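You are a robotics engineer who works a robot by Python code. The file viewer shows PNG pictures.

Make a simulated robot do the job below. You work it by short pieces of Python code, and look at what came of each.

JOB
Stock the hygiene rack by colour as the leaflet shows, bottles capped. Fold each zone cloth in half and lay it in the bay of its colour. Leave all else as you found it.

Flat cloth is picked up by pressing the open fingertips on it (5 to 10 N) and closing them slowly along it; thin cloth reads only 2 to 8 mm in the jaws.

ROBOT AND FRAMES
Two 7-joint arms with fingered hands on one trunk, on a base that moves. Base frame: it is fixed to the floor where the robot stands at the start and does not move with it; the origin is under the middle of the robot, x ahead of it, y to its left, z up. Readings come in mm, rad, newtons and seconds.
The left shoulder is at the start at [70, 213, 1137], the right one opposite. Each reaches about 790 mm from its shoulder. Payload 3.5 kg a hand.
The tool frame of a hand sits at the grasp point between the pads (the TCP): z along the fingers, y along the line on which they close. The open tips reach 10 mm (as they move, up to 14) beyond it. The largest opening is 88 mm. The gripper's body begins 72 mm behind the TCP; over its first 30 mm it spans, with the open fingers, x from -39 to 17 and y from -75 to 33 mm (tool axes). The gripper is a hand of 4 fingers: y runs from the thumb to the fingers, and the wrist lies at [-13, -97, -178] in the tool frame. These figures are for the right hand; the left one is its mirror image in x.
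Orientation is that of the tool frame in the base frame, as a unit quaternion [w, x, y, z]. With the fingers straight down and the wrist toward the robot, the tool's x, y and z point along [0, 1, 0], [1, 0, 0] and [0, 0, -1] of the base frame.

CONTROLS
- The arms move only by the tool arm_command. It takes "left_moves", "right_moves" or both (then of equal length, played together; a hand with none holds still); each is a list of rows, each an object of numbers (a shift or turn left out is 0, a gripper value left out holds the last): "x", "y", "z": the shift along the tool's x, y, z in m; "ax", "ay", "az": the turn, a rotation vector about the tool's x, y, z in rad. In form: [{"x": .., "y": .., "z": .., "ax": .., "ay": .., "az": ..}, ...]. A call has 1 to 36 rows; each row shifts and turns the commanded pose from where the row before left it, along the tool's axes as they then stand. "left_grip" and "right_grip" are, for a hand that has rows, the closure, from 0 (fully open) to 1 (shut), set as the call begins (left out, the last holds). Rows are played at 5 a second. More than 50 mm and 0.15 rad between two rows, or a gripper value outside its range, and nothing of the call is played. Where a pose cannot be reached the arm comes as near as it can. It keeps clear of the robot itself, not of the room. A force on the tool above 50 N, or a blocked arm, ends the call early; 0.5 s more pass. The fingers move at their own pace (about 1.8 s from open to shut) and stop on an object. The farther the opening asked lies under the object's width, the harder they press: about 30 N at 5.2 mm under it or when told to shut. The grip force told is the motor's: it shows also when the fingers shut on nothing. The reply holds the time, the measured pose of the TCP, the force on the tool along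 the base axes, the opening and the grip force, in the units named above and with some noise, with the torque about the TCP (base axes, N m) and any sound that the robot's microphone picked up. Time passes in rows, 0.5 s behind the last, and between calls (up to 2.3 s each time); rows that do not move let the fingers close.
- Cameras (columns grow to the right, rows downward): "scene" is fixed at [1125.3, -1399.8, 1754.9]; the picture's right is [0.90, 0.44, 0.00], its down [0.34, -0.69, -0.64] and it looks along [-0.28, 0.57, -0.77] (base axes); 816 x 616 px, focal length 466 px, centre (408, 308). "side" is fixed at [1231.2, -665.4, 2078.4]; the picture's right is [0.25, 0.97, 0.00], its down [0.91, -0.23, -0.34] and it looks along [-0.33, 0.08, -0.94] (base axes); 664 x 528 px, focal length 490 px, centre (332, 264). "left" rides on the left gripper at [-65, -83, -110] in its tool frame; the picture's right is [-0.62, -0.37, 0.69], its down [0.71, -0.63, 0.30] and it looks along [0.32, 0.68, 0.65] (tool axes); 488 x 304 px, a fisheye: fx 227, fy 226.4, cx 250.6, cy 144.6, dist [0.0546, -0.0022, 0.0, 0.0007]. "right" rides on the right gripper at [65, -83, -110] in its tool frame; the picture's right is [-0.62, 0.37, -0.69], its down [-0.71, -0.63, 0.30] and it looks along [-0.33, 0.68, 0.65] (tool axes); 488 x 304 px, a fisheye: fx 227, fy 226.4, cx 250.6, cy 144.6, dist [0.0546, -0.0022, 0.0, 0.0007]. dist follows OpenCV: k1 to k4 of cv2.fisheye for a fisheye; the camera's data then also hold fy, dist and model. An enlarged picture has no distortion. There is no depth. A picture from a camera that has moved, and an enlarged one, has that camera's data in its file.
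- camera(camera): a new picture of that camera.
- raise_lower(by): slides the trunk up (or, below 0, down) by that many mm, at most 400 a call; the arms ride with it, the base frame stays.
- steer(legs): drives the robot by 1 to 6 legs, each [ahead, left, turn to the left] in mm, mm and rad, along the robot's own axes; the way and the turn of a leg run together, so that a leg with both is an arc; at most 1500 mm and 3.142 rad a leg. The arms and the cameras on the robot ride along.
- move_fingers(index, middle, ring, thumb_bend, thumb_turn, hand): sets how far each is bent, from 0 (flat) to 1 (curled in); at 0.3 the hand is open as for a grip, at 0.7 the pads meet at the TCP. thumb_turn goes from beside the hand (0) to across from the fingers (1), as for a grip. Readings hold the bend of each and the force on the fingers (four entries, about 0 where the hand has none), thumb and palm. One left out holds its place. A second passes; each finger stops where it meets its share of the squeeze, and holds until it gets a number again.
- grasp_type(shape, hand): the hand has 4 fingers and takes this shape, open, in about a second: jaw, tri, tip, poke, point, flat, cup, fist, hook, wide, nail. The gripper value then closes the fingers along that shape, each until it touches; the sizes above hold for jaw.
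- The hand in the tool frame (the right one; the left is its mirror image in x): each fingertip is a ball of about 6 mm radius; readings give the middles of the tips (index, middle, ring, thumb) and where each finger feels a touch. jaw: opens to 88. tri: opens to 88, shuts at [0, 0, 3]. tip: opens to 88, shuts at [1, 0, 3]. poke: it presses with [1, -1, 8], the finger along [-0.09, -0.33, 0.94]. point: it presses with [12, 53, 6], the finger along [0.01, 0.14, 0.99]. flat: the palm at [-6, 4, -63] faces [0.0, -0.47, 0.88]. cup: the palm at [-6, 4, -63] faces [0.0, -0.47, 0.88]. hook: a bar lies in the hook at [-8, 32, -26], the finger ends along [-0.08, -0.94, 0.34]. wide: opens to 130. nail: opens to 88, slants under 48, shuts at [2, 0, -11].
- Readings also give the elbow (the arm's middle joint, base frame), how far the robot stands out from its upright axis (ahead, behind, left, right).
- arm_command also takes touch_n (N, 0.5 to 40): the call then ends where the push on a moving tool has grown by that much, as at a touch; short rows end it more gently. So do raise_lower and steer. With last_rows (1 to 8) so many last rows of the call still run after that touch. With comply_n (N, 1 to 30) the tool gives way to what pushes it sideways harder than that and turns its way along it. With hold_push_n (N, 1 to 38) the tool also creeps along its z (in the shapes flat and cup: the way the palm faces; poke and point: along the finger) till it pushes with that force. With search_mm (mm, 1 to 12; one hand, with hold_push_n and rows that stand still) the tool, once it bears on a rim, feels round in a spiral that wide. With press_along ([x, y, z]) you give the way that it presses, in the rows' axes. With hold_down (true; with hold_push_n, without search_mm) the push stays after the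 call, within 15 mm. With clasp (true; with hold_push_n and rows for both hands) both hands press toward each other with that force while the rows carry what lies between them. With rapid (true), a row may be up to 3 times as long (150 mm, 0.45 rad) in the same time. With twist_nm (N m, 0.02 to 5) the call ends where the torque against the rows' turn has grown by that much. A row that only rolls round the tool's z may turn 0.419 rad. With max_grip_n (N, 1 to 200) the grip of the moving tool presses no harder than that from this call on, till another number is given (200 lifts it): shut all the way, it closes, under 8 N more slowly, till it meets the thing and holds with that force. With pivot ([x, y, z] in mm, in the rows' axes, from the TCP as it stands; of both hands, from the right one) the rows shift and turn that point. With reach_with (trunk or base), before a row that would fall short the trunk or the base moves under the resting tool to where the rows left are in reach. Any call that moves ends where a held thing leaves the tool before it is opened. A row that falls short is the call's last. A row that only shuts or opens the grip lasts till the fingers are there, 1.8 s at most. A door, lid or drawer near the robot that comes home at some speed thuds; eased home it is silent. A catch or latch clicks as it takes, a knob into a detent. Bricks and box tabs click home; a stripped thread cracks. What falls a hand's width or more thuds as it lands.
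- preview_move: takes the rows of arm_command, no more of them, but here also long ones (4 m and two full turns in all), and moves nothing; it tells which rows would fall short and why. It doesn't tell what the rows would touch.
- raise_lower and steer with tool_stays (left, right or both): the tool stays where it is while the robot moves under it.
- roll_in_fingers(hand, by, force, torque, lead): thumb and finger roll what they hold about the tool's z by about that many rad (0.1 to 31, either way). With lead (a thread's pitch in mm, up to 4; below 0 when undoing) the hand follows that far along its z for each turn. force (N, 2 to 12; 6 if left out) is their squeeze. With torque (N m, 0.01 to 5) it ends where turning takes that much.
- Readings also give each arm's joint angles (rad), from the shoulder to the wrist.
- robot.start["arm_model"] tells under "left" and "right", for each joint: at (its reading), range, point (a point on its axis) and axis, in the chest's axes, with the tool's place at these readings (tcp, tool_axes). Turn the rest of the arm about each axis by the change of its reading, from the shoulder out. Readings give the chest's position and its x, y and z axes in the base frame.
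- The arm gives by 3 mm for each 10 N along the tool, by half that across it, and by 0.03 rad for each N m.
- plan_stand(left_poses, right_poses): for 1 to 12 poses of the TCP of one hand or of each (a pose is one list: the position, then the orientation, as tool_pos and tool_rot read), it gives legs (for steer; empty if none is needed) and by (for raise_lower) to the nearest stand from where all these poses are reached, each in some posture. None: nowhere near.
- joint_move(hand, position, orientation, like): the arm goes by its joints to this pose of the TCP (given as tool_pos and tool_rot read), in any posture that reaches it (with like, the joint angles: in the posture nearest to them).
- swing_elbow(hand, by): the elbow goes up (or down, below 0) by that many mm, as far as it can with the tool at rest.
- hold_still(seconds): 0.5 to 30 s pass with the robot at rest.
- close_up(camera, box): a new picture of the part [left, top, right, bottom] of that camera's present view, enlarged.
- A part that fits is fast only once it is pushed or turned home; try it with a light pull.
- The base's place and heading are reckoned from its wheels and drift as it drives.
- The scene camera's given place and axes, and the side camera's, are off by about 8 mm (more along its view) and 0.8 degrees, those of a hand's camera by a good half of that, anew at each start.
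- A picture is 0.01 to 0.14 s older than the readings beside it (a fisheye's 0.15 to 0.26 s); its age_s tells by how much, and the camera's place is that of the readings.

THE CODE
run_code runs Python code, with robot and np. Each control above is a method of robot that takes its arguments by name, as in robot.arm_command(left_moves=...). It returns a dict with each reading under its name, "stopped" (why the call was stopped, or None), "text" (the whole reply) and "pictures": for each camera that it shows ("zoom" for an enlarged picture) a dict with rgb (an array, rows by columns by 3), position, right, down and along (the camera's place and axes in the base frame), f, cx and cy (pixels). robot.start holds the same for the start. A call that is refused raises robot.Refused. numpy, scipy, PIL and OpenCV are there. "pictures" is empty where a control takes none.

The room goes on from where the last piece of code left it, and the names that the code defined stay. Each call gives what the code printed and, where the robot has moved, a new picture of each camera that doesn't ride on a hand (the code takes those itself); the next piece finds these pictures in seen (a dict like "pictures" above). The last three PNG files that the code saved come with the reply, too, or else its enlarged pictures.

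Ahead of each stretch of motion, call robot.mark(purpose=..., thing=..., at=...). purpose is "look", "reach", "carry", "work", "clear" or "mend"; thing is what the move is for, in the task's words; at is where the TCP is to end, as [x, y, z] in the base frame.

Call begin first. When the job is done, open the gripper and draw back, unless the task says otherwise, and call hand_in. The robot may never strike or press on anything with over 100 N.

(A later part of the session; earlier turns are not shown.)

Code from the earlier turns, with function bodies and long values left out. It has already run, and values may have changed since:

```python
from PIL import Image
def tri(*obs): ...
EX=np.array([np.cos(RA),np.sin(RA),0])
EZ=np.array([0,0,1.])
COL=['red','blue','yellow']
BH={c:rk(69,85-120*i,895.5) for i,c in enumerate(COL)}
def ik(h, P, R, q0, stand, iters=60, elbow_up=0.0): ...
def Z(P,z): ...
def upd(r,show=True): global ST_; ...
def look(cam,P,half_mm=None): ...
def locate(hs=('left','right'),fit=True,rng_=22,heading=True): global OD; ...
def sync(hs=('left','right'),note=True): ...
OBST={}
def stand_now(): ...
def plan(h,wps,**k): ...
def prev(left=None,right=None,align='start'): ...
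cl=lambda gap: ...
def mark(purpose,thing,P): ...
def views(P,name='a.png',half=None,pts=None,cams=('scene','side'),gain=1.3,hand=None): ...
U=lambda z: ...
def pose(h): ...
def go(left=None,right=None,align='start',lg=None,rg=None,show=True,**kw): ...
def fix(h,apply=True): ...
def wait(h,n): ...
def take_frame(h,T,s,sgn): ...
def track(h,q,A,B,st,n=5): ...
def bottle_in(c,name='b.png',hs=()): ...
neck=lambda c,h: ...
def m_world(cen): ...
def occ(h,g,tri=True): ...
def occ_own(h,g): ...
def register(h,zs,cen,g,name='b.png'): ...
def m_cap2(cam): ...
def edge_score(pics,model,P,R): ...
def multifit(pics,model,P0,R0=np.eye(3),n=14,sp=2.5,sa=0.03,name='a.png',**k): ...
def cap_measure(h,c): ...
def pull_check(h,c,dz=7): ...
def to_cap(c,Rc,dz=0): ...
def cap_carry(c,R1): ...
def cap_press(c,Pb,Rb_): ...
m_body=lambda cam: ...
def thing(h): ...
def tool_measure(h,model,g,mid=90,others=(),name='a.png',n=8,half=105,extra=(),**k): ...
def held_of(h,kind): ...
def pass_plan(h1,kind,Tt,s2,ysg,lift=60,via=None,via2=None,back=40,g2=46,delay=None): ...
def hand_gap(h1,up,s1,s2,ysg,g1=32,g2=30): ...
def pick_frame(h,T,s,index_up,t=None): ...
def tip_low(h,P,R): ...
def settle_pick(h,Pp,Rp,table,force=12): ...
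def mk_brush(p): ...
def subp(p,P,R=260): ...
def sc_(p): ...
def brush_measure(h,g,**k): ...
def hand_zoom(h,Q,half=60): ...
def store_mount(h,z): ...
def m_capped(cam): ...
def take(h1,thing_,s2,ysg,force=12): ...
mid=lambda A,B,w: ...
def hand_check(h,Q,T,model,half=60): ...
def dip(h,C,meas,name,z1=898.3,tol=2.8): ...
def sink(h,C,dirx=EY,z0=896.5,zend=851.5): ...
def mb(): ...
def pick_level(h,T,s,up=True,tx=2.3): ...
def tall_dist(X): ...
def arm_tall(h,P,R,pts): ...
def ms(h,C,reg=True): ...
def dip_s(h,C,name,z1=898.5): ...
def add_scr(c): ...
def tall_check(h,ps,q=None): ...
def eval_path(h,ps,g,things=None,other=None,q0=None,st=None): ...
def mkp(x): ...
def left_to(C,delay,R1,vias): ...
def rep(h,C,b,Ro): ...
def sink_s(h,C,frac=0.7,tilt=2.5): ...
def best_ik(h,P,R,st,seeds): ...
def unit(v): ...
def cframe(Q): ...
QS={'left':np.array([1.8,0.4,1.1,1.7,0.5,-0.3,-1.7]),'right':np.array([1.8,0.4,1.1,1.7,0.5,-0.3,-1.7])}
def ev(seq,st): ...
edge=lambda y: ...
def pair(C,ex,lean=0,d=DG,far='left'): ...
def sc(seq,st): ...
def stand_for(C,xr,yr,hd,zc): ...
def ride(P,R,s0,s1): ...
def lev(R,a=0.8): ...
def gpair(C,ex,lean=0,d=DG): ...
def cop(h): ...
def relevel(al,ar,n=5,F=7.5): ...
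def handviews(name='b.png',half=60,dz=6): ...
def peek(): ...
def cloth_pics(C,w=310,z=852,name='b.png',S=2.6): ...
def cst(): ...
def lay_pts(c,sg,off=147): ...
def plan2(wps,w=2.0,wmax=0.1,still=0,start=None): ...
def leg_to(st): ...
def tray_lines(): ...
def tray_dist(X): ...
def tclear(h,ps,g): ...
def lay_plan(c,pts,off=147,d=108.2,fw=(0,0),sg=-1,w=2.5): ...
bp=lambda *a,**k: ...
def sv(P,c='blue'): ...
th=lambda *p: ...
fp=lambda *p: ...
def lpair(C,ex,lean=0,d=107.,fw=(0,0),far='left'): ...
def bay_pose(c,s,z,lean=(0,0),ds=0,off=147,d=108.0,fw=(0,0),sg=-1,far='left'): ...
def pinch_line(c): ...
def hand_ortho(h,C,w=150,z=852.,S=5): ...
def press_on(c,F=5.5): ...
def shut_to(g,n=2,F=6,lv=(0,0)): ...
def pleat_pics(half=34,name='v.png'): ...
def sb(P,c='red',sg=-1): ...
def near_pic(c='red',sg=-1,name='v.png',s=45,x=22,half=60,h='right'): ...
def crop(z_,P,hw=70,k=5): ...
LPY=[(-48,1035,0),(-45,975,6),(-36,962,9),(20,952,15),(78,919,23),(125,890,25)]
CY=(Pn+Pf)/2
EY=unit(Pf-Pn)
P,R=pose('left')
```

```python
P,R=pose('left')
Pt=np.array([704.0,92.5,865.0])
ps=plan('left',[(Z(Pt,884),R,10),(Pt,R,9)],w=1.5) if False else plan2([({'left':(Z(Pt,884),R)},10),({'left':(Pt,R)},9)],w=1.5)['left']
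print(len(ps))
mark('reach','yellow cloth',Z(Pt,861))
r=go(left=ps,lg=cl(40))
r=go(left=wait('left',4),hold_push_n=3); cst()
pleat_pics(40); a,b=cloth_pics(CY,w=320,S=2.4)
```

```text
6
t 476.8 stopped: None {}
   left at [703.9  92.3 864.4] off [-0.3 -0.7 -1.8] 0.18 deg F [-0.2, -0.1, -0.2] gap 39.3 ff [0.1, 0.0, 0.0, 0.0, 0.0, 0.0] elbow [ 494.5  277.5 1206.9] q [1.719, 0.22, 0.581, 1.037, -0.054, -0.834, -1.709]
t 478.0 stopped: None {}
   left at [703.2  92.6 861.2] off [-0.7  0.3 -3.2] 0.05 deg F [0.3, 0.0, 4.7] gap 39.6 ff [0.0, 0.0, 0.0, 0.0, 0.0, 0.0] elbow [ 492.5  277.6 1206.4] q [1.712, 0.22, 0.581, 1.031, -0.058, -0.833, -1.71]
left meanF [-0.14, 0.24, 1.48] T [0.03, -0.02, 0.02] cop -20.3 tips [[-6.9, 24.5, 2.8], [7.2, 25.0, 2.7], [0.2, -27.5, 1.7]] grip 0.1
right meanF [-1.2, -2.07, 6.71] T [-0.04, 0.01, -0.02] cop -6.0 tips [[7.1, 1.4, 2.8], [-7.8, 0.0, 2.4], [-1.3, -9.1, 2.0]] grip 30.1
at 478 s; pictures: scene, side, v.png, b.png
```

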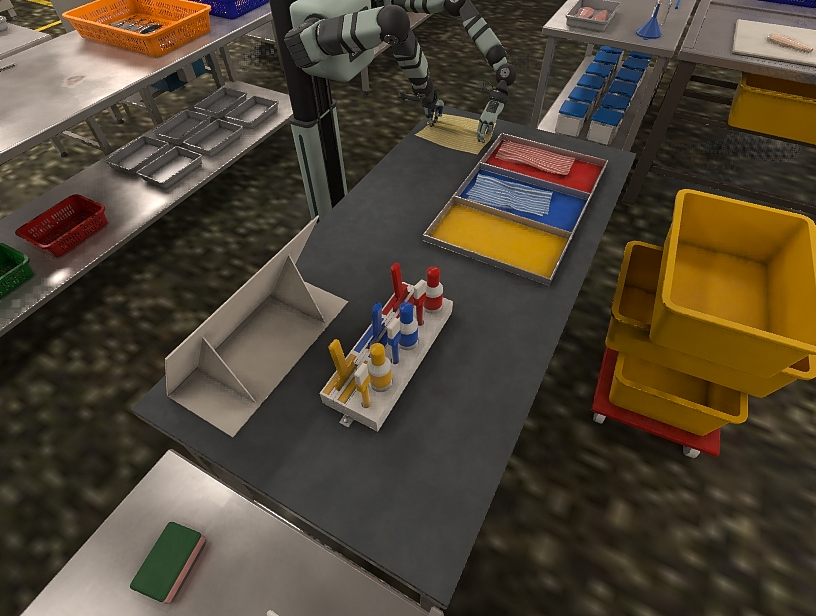

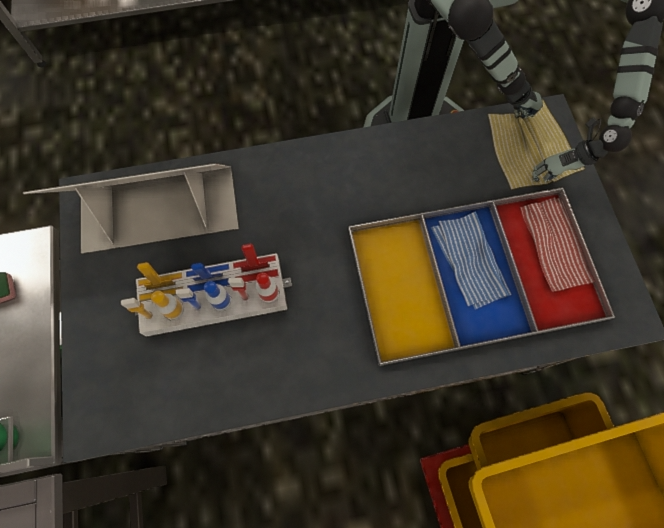

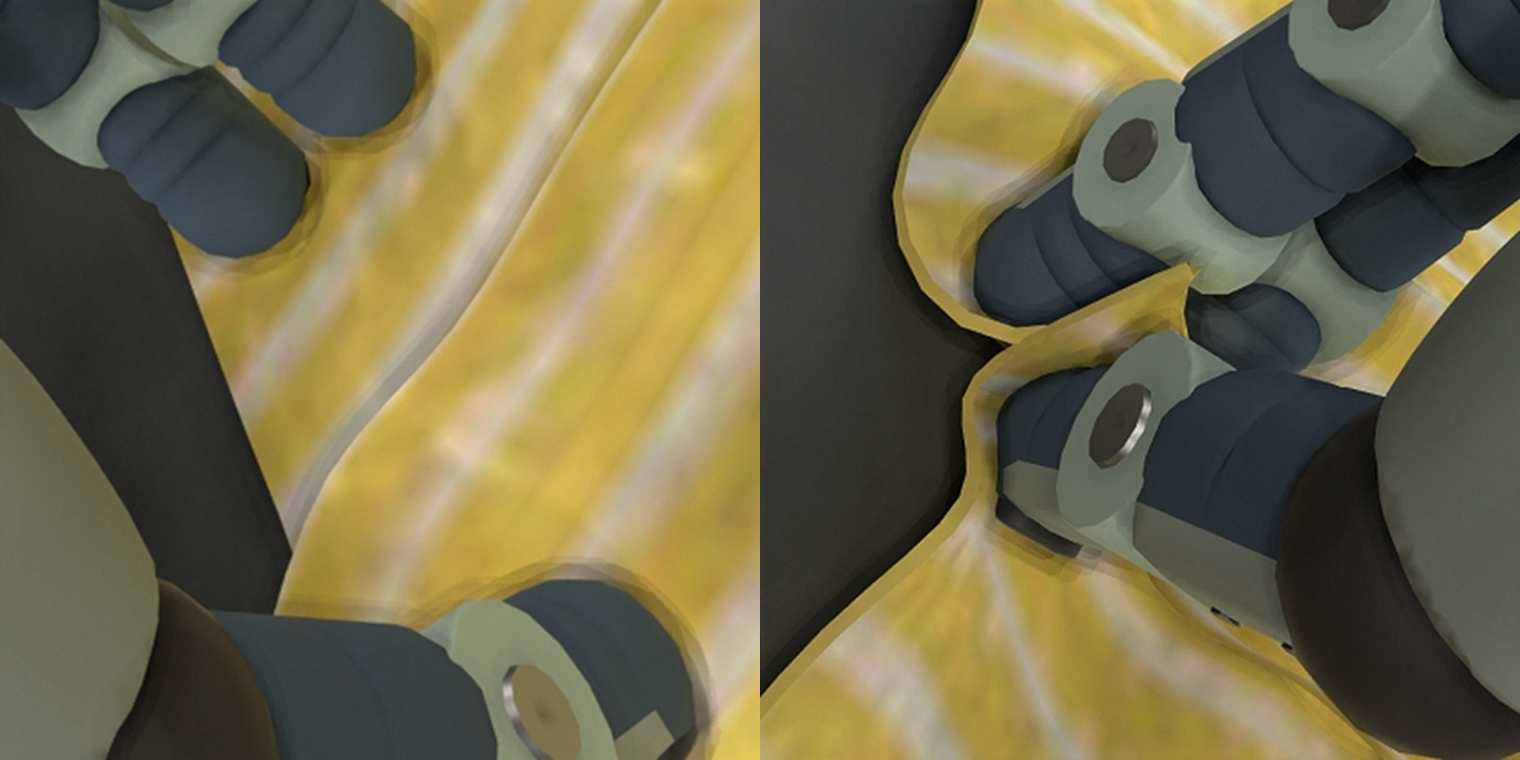

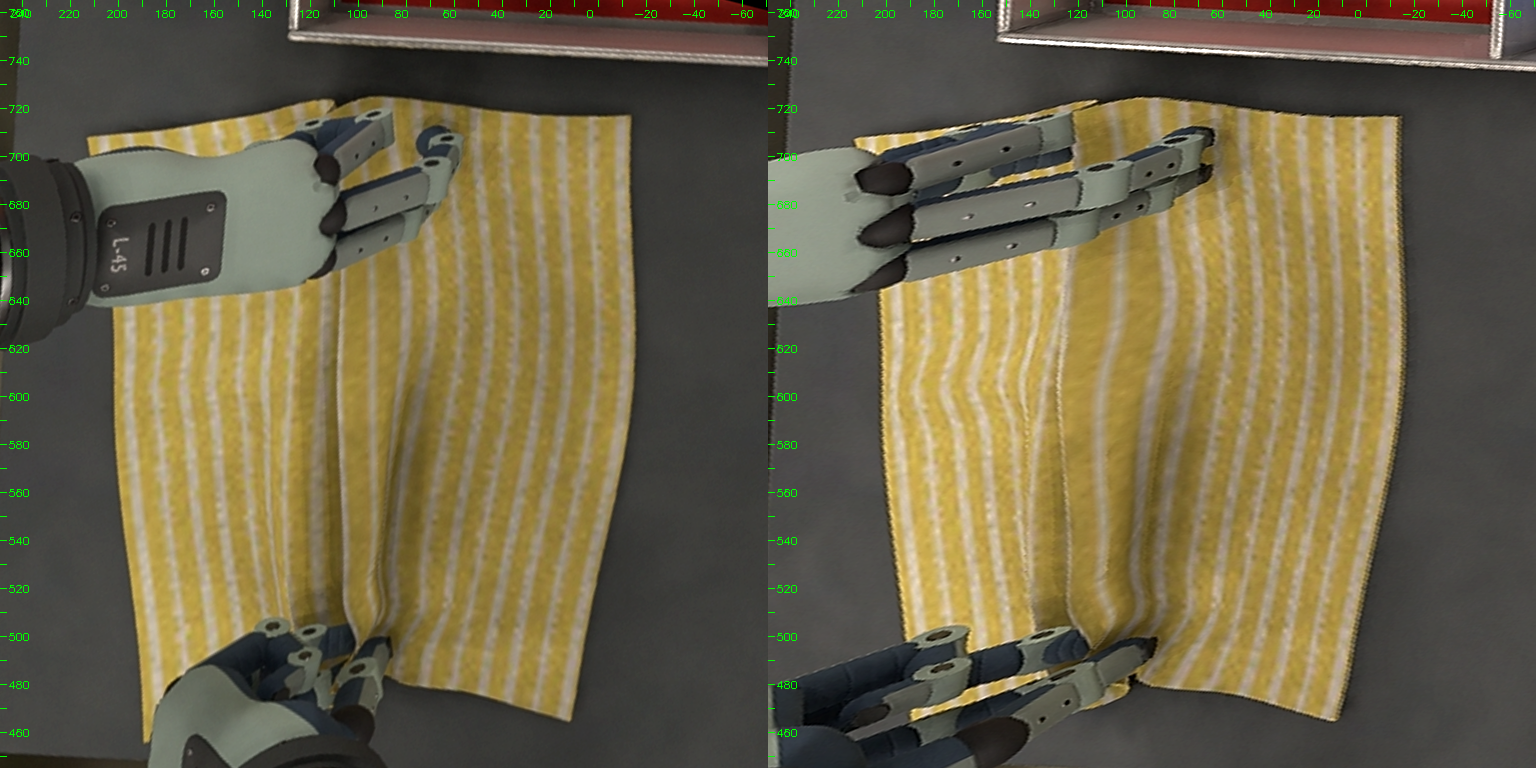

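```python
mark('work','yellow cloth',pose('left')[0])
r=go(left=wait('left',5),lg=1.0,hold_push_n=4); cst()
pleat_pics(40); a,b=cloth_pics(CY,w=320,S=2.4)
```

```text
t 479.6 stopped: None {}
   left at [703.9  92.3 861.4] off [ 0.8 -0.2  0.2] 0.08 deg F [0.8, -1.3, 3.3] gap 21.3 ff [0.0, 0.1, 0.0, 0.1, 0.0, 0.0] elbow [ 492.5  277.6 1206.4] q [1.712, 0.218, 0.581, 1.031, -0.058, -0.833, -1.71]
left meanF [-0.14, -0.09, 4.04] T [0.07, -0.03, 0.04] cop -17.3 tips [[-7.3, 10.0, 2.4], [7.6, 12.7, 3.3], [0.1, -23.6, 2.3]] grip 0.1
right meanF [-0.8, -1.78, 6.71] T [-0.05, 0.01, -0.04] cop -7.5 tips [[7.1, 1.4, 2.8], [-7.8, 0.0, 2.4], [-1.3, -9.1, 2.0]] grip 30.1
at 480 s; pictures: scene, side, v.png, b.png
```

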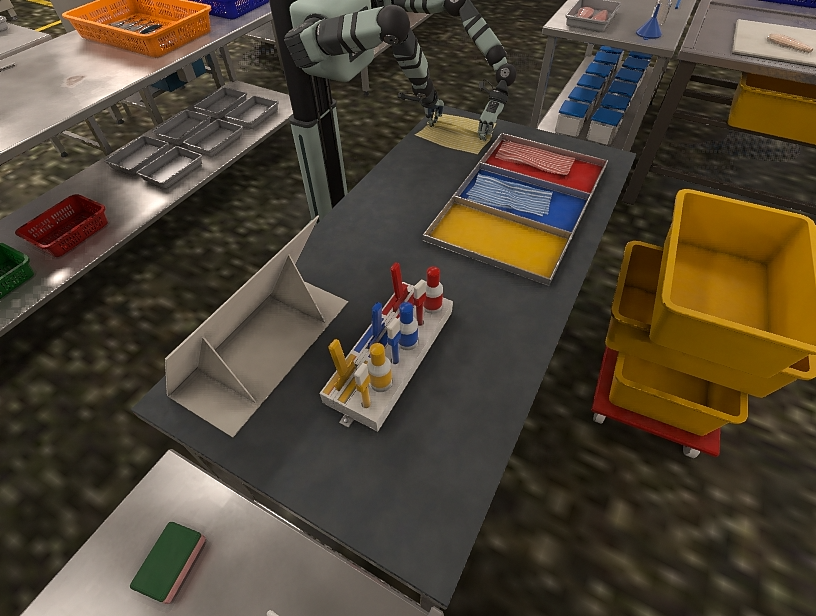

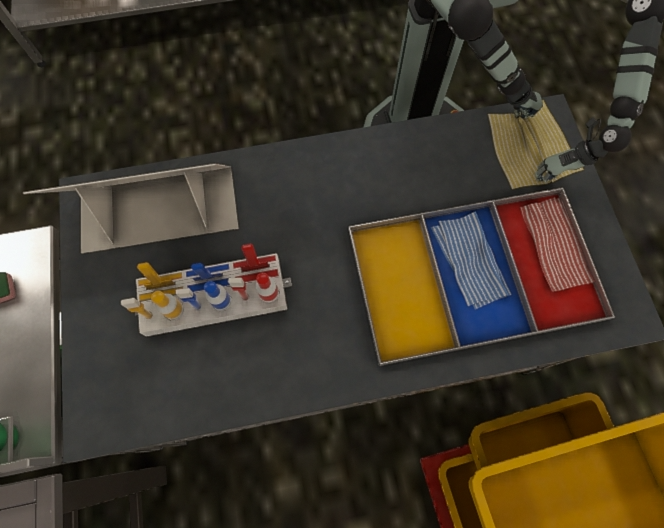

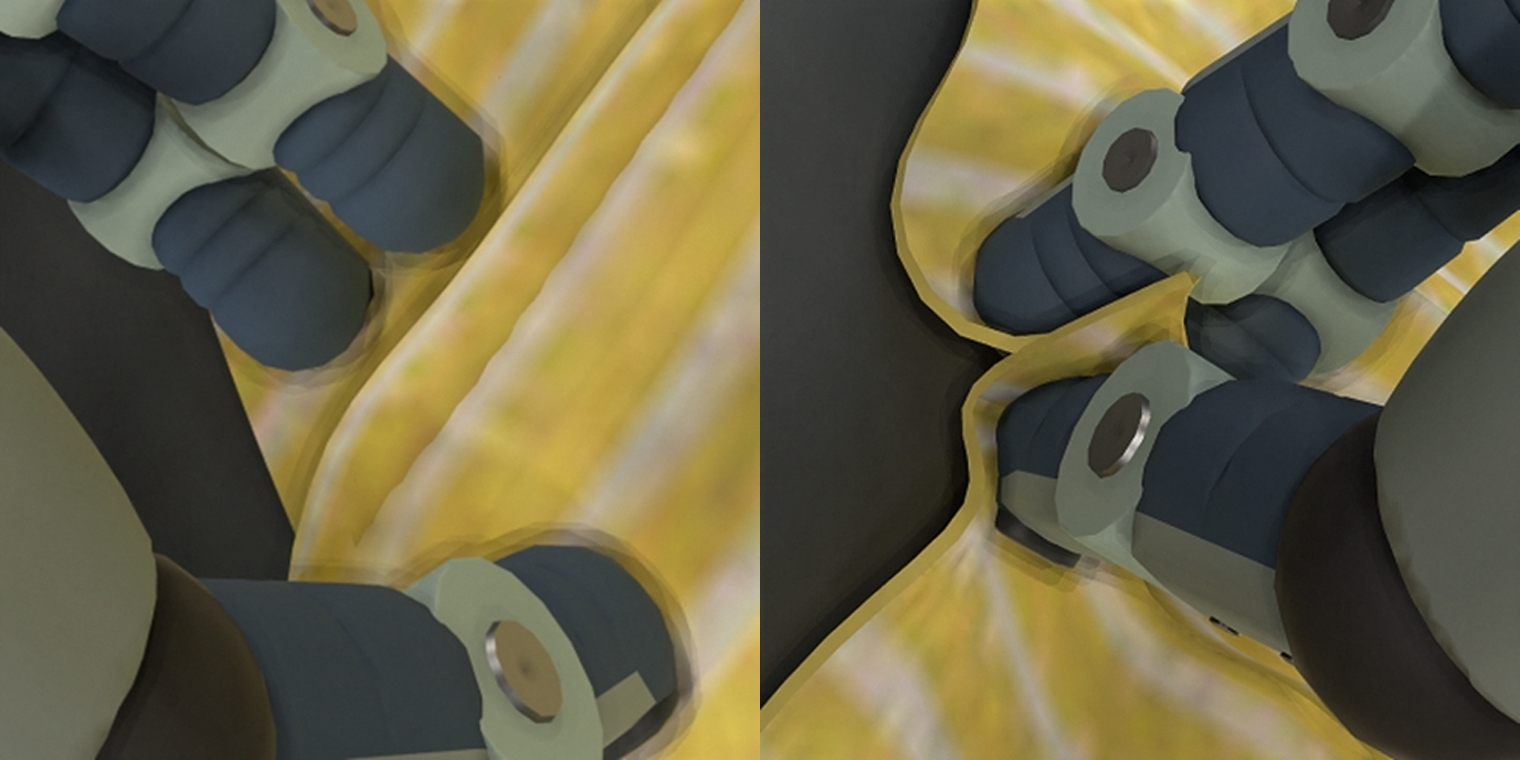

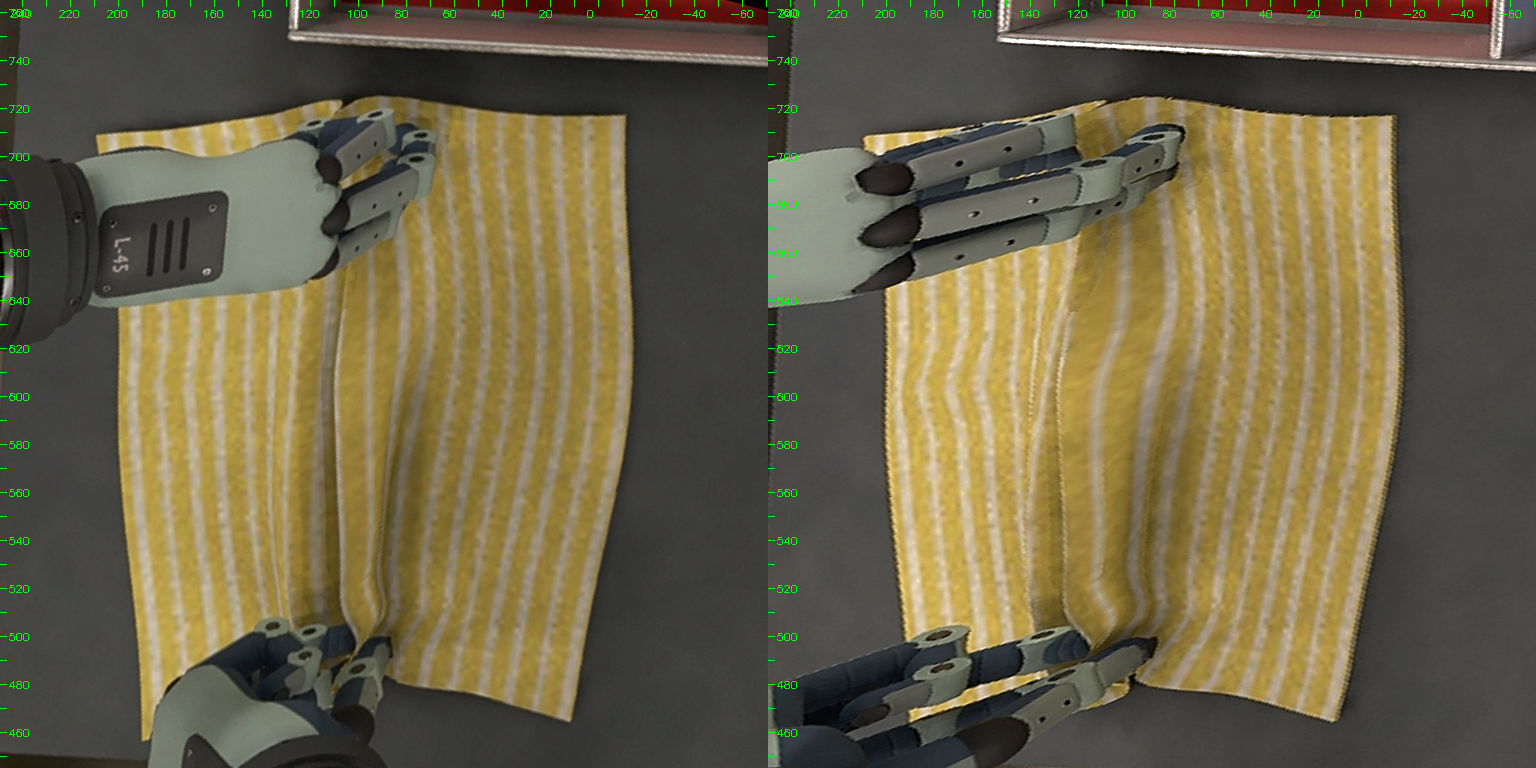

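```python
r=go(left=wait('left',4),lg=1.0,hold_push_n=5); cst()
pleat_pics(40)
```

```text
t 480.9 stopped: None {}
   left at [704.3  92.7 860.6] off [ 0.4  0.3 -0.8] 0.14 deg F [0.9, 1.4, 3.4] gap 1.7 ff [0.0, 0.0, 0.1, 0.0, 0.0, 0.0] elbow [ 490.8  277.5 1203. ] q [1.705, 0.216, 0.581, 1.021, -0.058, -0.836, -1.71]
left meanF [0.39, -0.06, 3.68] T [0.01, 0.03, -0.01] cop -2.7 tips [[-7.0, -0.6, 1.2], [7.8, -0.5, -0.7], [-0.2, -9.7, 0.3]] grip 29.6
right meanF [-1.08, -1.88, 6.69] T [-0.09, 0.04, -0.02] cop -13.5 tips [[7.1, 1.4, 2.8], [-7.8, 0.0, 2.4], [-1.3, -9.1, 2.0]] grip 29.9
at 481 s; pictures: scene, side, v.png
```

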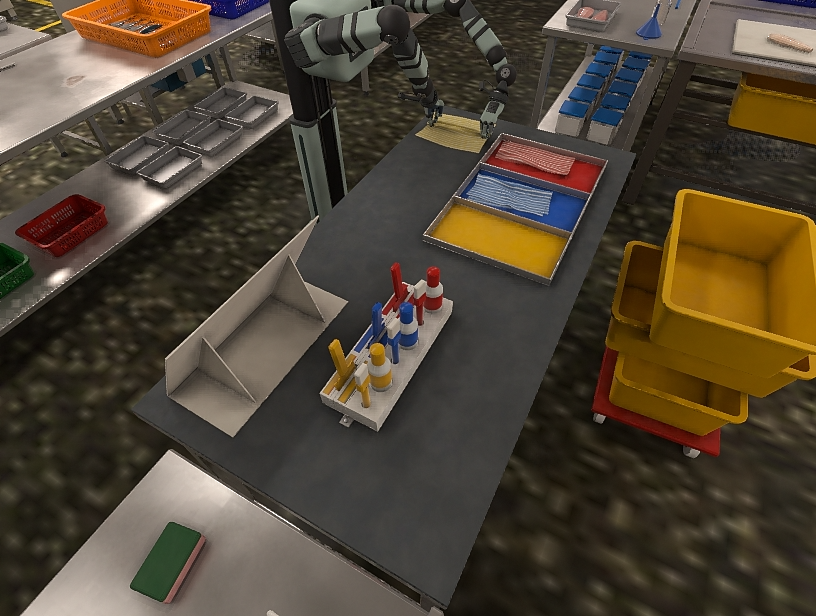

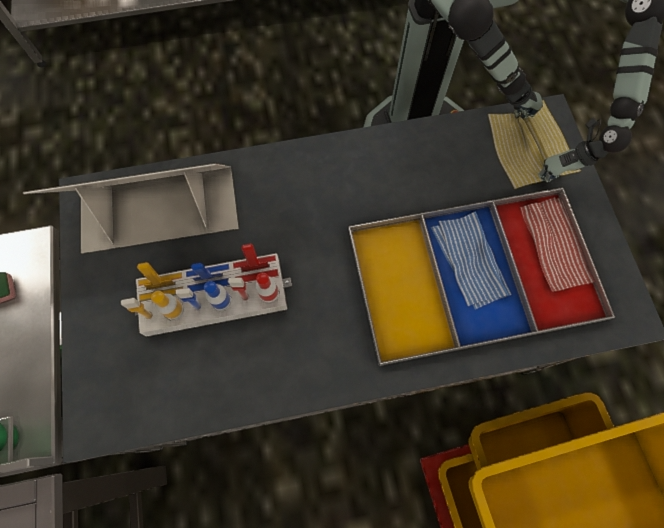

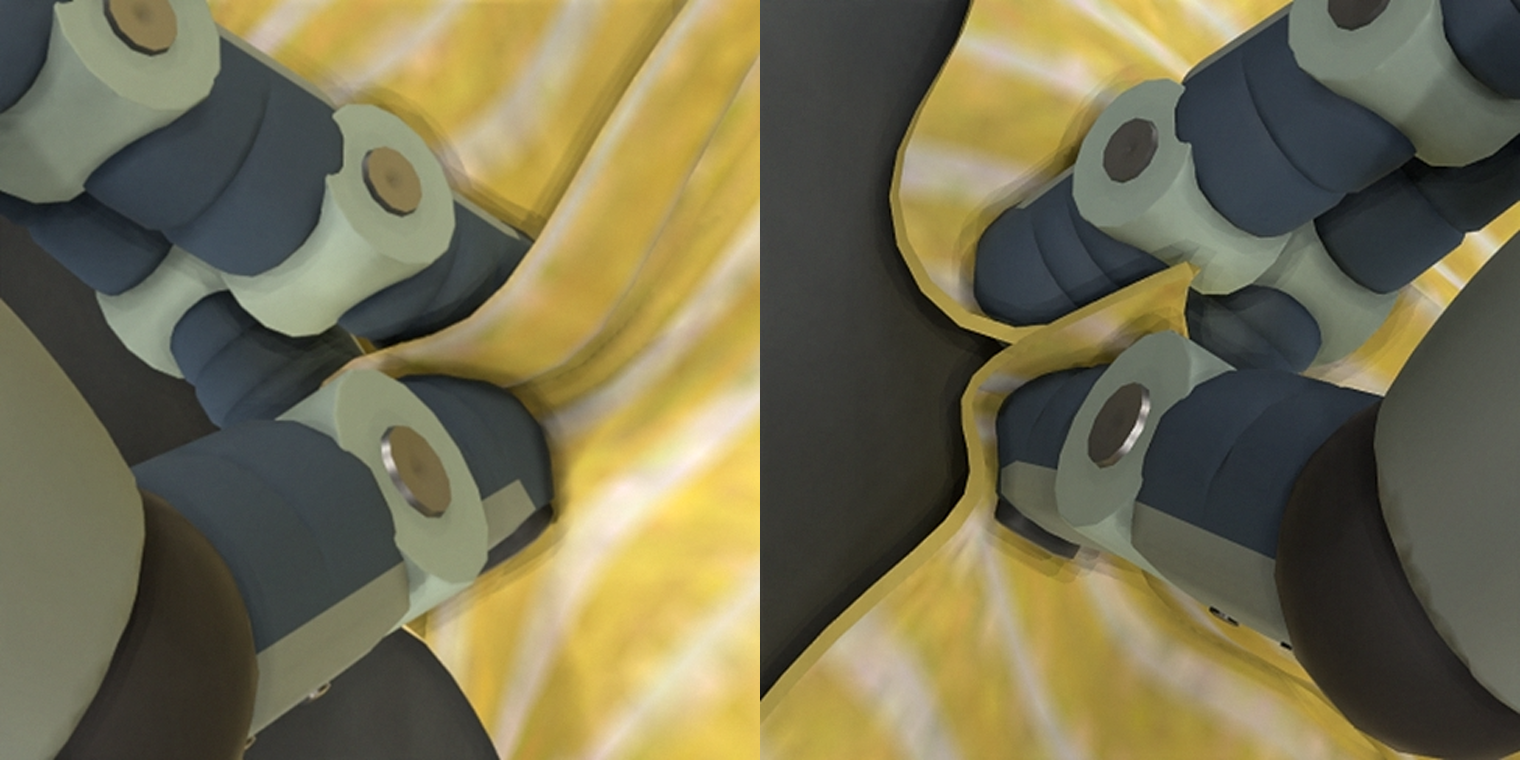

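```python
S0={h:pose(h) for h in ('left','right')}
C0=(S0['left'][0]+S0['right'][0])/2; e0=unit(Z(S0['left'][0]-S0['right'][0],0)); sp=np.linalg.norm(S0['left'][0]-S0['right'][0]); print(C0,np.degrees(np.arctan2(e0[1],e0[0])),sp)
DD=sp/2-0.8
STL=(405.0,-360.0,-0.15,stand_now()[3])
LS=bay_pose('yellow',-50,1022,(0,0),fw=(10,0),sg=1,d=DD); s0=stand_now()
G={h:ride(*LS[h],STL,s0) for h in LS}; print({h:G[h][0] for h in G})
W1={h:(S0[h][0]+U(14),S0[h][1]) for h in S0}
W2={h:(Z(S0[h][0],900)-e0*(0.4 if h=='left' else -0.4),S0[h][1]) for h in S0}
W3=lpair(Z(C0,1012),e0,d=DD,fw=(5,0))
ps=plan2([(W1,6),(W2,10),(W3,14),(G,22)],w=2,still=2)
print(len(ps['left'])); prev(**ps)
for h in ps: print(h,eval_path(h,ps[h],0))
print('span',[round(np.linalg.norm(a_[0]-b_[0]),1) for a_,b_ in zip(ps['left'],ps['right'])])
for s,z_,l in LPY:
    Gq=bay_pose('yellow',s,z_,(l,l),fw=(10,0),sg=1,d=DD)
    print(s,z_,[ (lambda e:(round(e['stand']),round(e['tall']),round(e['q2'],2),round(e['e'],1)))(eval_path(h,[Gq[h]]*3,0,q0=QS[h],st=STL)) for h in Gq],[tclear(h,[Gq[h]],2) for h in Gq])
```

```text
[600.2  96.1 860.8] -1.8872979975761202 208.26294010342139
{'left': array([ 736. ,  -79.4, 1022. ]), 'right': array([ 530.6, -102.2, 1022. ])}
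27
preview: every row is in reach
left 
left {'e': np.float64(0.11266664965423326), 'q2': np.float64(-0.11175905059010958), 'q4': np.float64(1.2921903487457558), 'stand': np.float64(774.6938258648418), 'tall': np.float64(184.04523946655144), 'thing': 1000000000.0, 'lim': np.float64(0.2896709494098904), 'dq': np.float64(2.658253066642952), 'q': array([ 2. , -0.1,  0.8,  1. ,  0.1, -0.7, -1.4])}
right {'e': np.float64(0.11163450000193051), 'q2': np.float64(-0.0030298581947980838), 'q4': np.float64(2.126282087393522), 'stand': np.float64(601.7628641180673), 'tall': np.float64(453.13586747863286), 'thing': 1000000000.0, 'lim': np.float64(0.3869879126064779), 'dq': np.float64(3.627538734847554), 'q': array([ 2.5,  0.6,  0.4,  2.1,  0.1, -0.6, -1.7])}
span [np.float64(208.3), np.float64(208.3), np.float64(208.2), np.float64(208.1), np.float64(207.8), np.float64(207.5), np.float64(207.4), np.float64(207.3), np.float64(207.2), np.float64(207.1), np.float64(207.0), np.float64(206.9), np.float64(206.8), np.float64(206.7), np.float64(206.5), np.float64(206.4), np.float64(206.2), np.float64(206.2), np.float64(206.1), np.float64(206.1), np.float64(206.2), np.float64(206.3), np.float64(206.5), np.float64(206.6), np.float64(206.7), np.float64(206.7), np.float64(206.7)]
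-48 1035 [(596, 88, np.float64(-0.07), np.float64(0.0)), (226, 89, np.float64(0.88), np.float64(0.0))] [(154.9, 1025.7), (154.9, 1026.5)]
-45 975 [(589, 21, np.float64(0.04), np.float64(0.0)), (233, 72, np.float64(0.79), np.float64(0.0))] [(95.9, 965.9), (95.9, 965.9)]
-36 962 [(595, 7, np.float64(0.11), np.float64(0.0)), (247, 71, np.float64(0.72), np.float64(0.0))] [(80.5, 952.6), (80.5, 952.6)]
20 952 [(614, 0, np.float64(0.34), np.float64(0.0)), (302, 73, np.float64(0.47), np.float64(0.0))] [(69.5, 942.0), (70.1, 942.0)]
78 919 [(614, 0, np.float64(0.53), np.float64(0.0)), (315, 73, np.float64(0.15), np.float64(0.0))] [(76.1, 908.3), (48.3, 908.3)]
125 890 [(614, -12, np.float64(0.61), np.float64(0.0)), (315, 71, np.float64(-0.04), np.float64(0.1))] [(36.8, 879.1), (33.4, 879.1)]
at 481 s; pictures: scene, side
```

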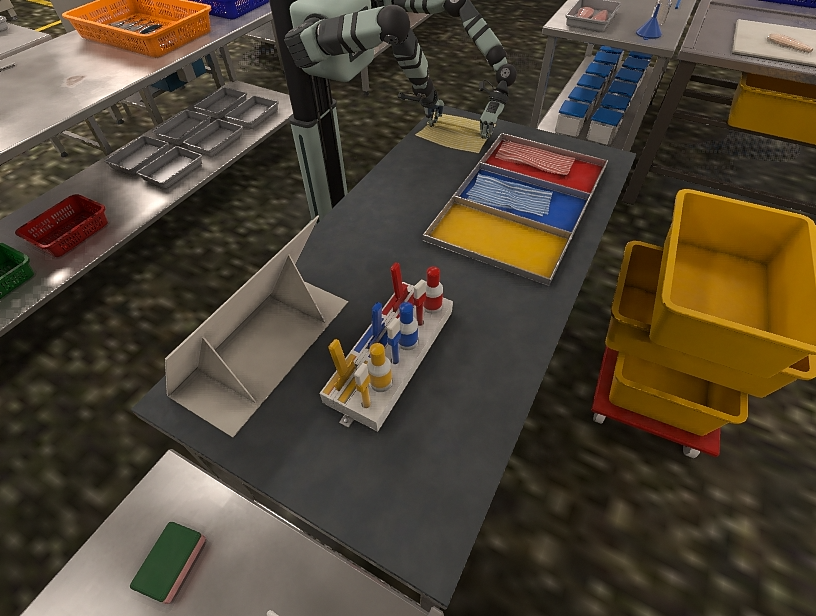

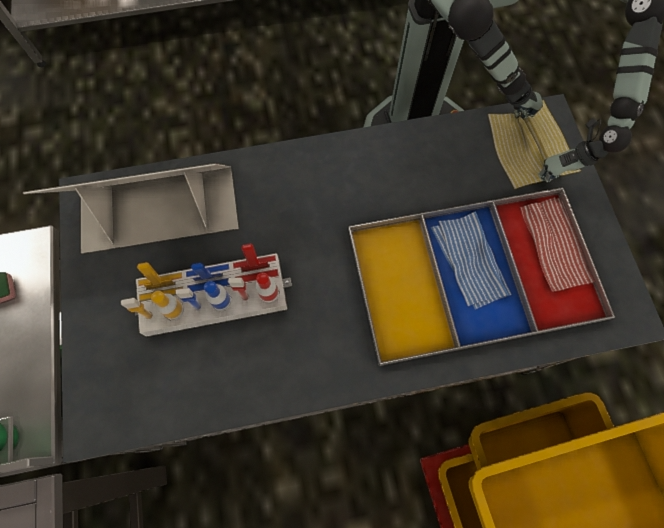

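```python
print({c:[(np.round(o[0]),o[1]) for o in OBST['bottle '+c]][:1] for c in COL},{c:np.round(BH[c]) for c in COL})
mark('carry','yellow cloth',G['left'][0])
r=go(**ps); cst()
Cm=(pose('left')[0]+pose('right')[0])/2
v=views(Z(Cm,960),'a.png',half=190); handviews('v.png',half=110,dz=60)
```

```text
{'red': [(array([ 858., -731.]), 24)], 'blue': [(array([ 852., -851.]), 24)], 'yellow': [(array([ 845., -971.]), 24)]} {'red': array([ 855., -791.,  895.]), 'blue': array([ 848., -911.,  896.]), 'yellow': array([  842., -1031.,   896.])}
t 487.6 stopped: None {}
   left at [ 735.3  -78.8 1021.7] off [-2.2  1.6 -0.7] 0.26 deg F [0.3, 0.1, -0.5] gap 0.0 ff [0.0, 0.0, 0.1, 0.1, 0.0, 0.0] elbow [ 476.3  184.2 1291.4] q [2.011, -0.091, 0.726, 1.023, 0.087, -0.644, -1.309]
   right at [ 530.8 -101.6 1021.2] off [ 0.4  1.6 -2.4] 0.28 deg F [0.0, 0.2, 0.5] gap 0.0 ff [0.1, 0.0, 0.0, 0.0, 0.1, 0.0] elbow [ 375.8 -346.8 1381.2] q [2.534, 0.574, 0.393, 2.096, 0.047, -0.604, -1.644]
left meanF [-0.2, 0.06, -0.15] T [-0.01, 0.03, 0.01] cop 10.0 tips [[-8.1, -0.4, 2.9], [8.2, -2.1, -0.4], [-0.9, -8.1, 1.3]] grip 30.5
right meanF [0.05, -0.13, -0.08] T [0.01, -0.02, 0.01] cop 10.0 tips [[7.1, 1.4, 2.8], [-7.8, 0.0, 2.4], [-1.3, -9.1, 2.0]] grip 30.1
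at 488 s; pictures: scene, side, a.png, v.png
```

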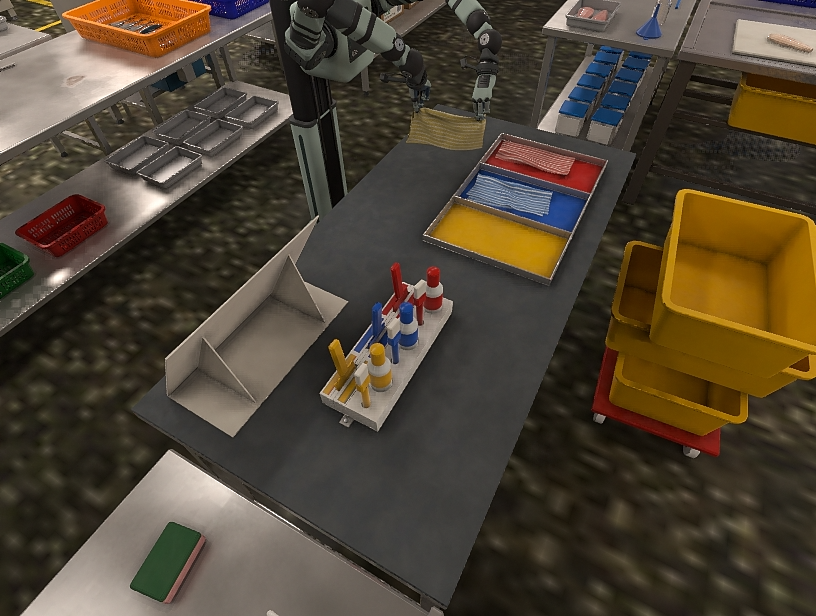

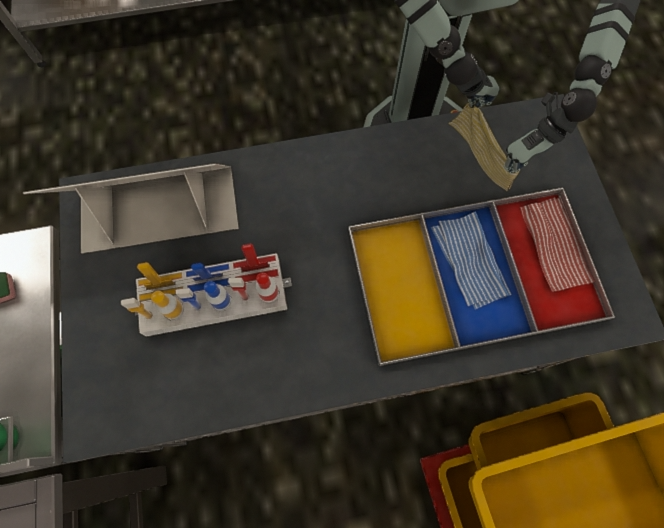

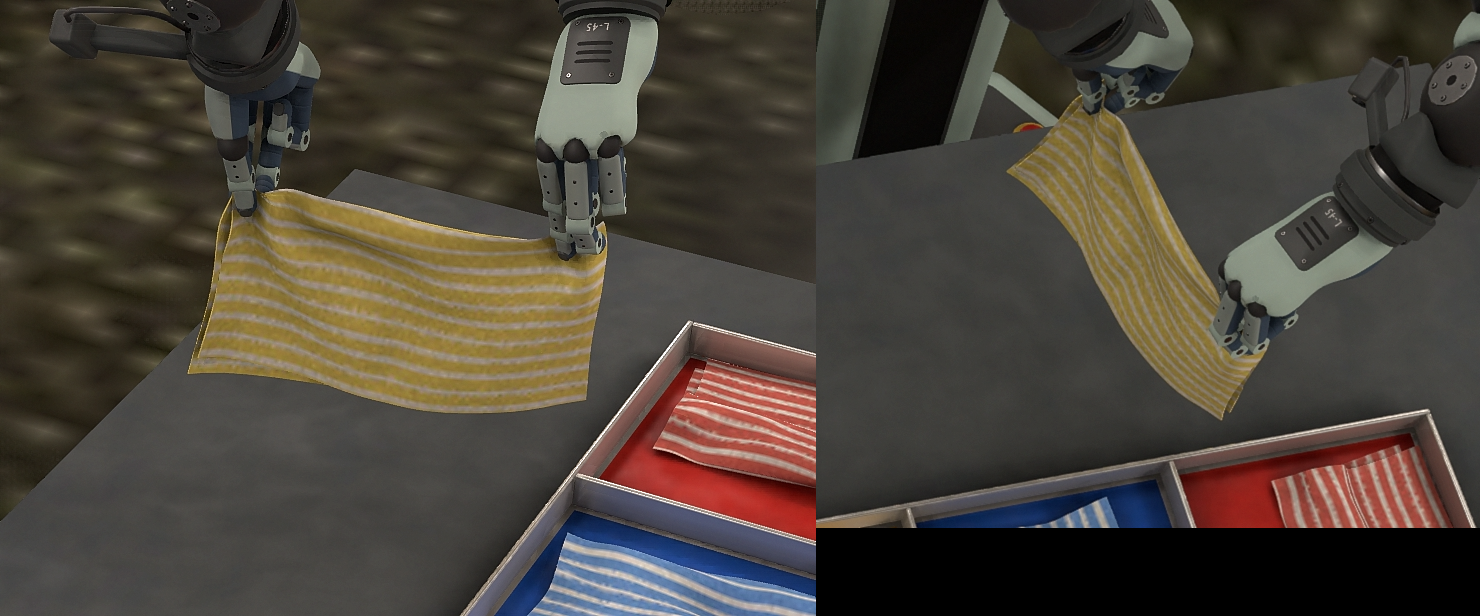

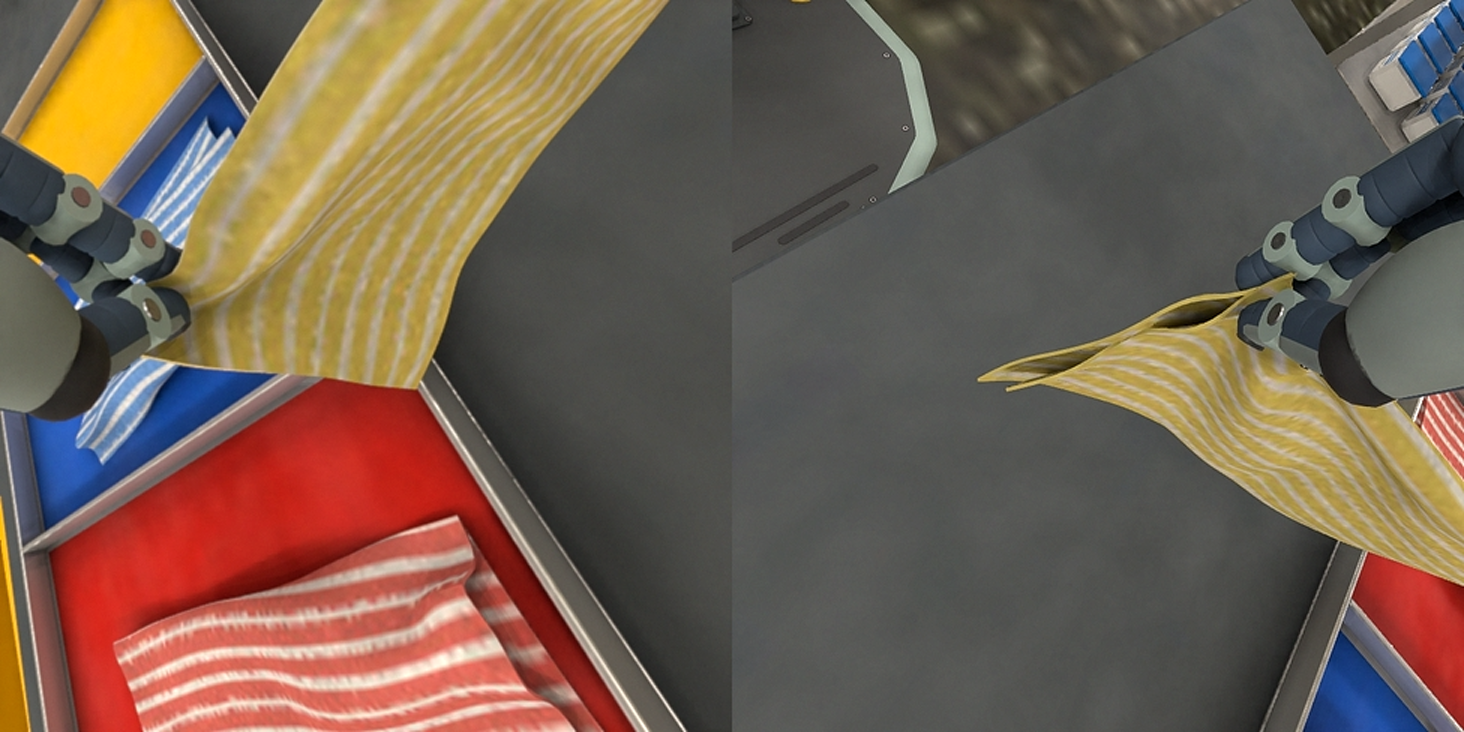

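```python
for c in COL: print(c,[(np.round(o[0]).tolist(),o[1],o[2],o[3]) for o in OBST['bottle '+c]])
Gq=bay_pose('yellow',20,952,(15,15),fw=(10,0),sg=1,d=DD); q,e,pts=ik('left',*Gq['left'],QS['left'],STL,iters=60); print(arm_tall('left',*Gq['left'],pts),Gq['left'][0],np.round(pts))
print('near +y',tri((v['scene'],(189,374)),(v['side'],(1007-816,171)))); print('near -y',tri((v['scene'],(198,357)),(v['side'],(1012-816,168)))); print('far -y',tri((v['scene'],(586,400)),(v['side'],(1221-816,419))))
zl=hand_zoom('left',pose('left')[0]-U(60),110); print('far +y',tri((zl,(417/1.5,389/1.5)),(v['side'],(1230-816,414))))
Image.fromarray(np.clip(look('side',np.array([880.,-560,870]),260)['rgb']*1.3,0,255).astype(np.uint8)).save('a.png')
```

```text
red [([858.0, -731.0], 24, 855, 961), ([858.0, -731.0], 17, 855, 971), ([858.0, -731.0], 14.5, 855, 1016), ([858.0, -731.0], 4, 855, 1011)]
blue [([852.0, -851.0], 24, 855, 961), ([852.0, -851.0], 17, 855, 971), ([852.0, -851.0], 14.5, 855, 1016), ([852.0, -851.0], 4, 855, 1011)]
yellow [([845.0, -971.0], 24, 855, 961), ([845.0, -971.0], 17, 855, 971), ([845.0, -971.0], 14.5, 855, 1016), ([845.0, -971.0], 4, 855, 1011)]
(np.float64(-0.15463933894716675), 21) [ 983.9 -480.5  952. ] [[ 493. -225. 1189.]
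 [ 503. -158. 1189.]
 [ 590. -141. 1196.]
 [ 798. -129. 1203.]
 [ 937. -291. 1137.]
 [ 973. -339. 1097.]
 [ 978. -382. 1064.]]
near +y (array([ 505.3, -140.2,  913.2]), [np.float64(0.3734989849141917), np.float64(0.37349898491415434)])
near -y (array([ 513. , -142.4,  928. ]), [np.float64(0.3605945295377002), np.float64(0.3605945295377041)])
far -y (array([741.7, -56.1, 907.2]), [np.float64(0.40702959740343364), np.float64(0.4070295974032662)])
far +y (array([738.8, -47.6, 906.4]), [np.float64(0.19237959672916288), np.float64(0.19237959672906868)])
at 488 s; pictures: a.png
```

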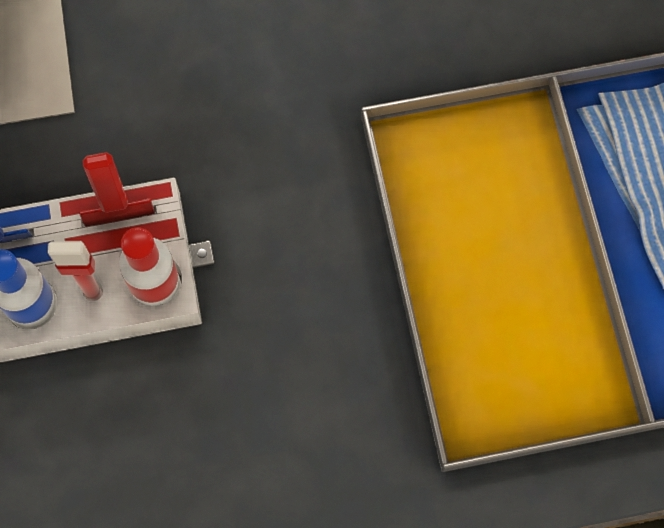

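```python
EYc=EY.copy(); EY=np.cross(EZ,EX); print(EX,EY)
cl_=[]
for s,z_,l in LPY:
    Gq=bay_pose('yellow',s-8,z_,(l,l),fw=(10,0),sg=1,d=DD)
    cl_+=[eval_path(h,[Gq[h]]*3,0,q0=QS[h],st=STL)['tall'] for h in Gq]
print(np.round(cl_))
if min(cl_)>40:
    STL=(404.0,-366.0,-0.15,stand_now()[3]); L=leg_to(STL); print(L)
    mark('carry','yellow cloth',LS['left'][0])
    r=upd(robot.steer(legs=[L])); sync()
    HB={h:np.zeros(3) for h in ('left','right')}
    locate(); locate(rng_=12); fix('left'); fix('right')
    print(stand_now(),sb(pose('left')[0],'yellow',1),sb(pose('right')[0],'yellow',1))
    Cm=(pose('left')[0]+pose('right')[0])/2
    v=views(Z(Cm,950),'a.png',half=190); handviews('v.png',half=110,dz=60)
```

```text
[ 1.  -0.1  0. ] [ 0.1  1.  -0. ]
[161. 158. 157. 137. 163. 144. 214. 201. 270. 255. 315. 261.]
[291.6502411766758, -360.7390416229532, -0.16279211645212918]
t 490.7 stopped: None
  l [964.9, -563.7, 1019.4] F [0.1, -1.2, 0.1] gap 0.0 grip 29.8 ff [0.0, 0.1, 0.0, 0.0, 0.1, 0.1] q [2.016, -0.084, 0.728, 1.037, 0.086, -0.639, -1.309]
  r [757.9, -552.3, 1019.0] F [0.3, 0.0, 0.3] gap 0.0 grip 30.1 ff [0.0, 0.0, 0.0, 0.0, 0.0, 0.0] q [2.539, 0.572, 0.396, 2.103, 0.049, -0.6, -1.641]
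left [('side', 0.95, np.float64(0.77)), ('scene', 0.88, np.float64(0.92))] seen-expected [-1.4 -3.  -1.4] gap 0.35
right [('side', 0.93, np.float64(0.63))] one view, level shift [ 0.2 -6.7  0. ]
OD [ 22.  -11.6  -0.6  32.9] res px [ 0.2  1.6 -0.3 -0.5 -0.3 -1.3]
left [('side', 0.91, np.float64(0.77)), ('scene', 0.86, np.float64(0.92))] seen-expected [ 1.4 -3.9  1.6] gap 0.53
right [('side', 0.88, np.float64(0.63))] one view, level shift [-0.9  1.4  0. ]
OD [14.6 -3.4  1.   5.9] res px [-0.5 -2.5  0.4  0.4  0.5  2.3]
left plate [('side', 0.96), ('scene', 0.88)] seen-expected [-0.2  1.7 -0.4] total bias [-0.2  1.7 -0.4]
right plate [('side', 0.93)] seen-expected [ 0.  -0.7 -0.1] total bias [ 0.  -0.7 -0.1]
(np.float64(407.1178195952375), np.float64(-375.7973785391396), np.float64(-0.16414305424938516), np.float64(1189.6301771402675)) [ 244.2  -59.  1021.8] [  39.   -59.7 1021.1]
at 492 s; pictures: scene, side, a.png, v.png
```

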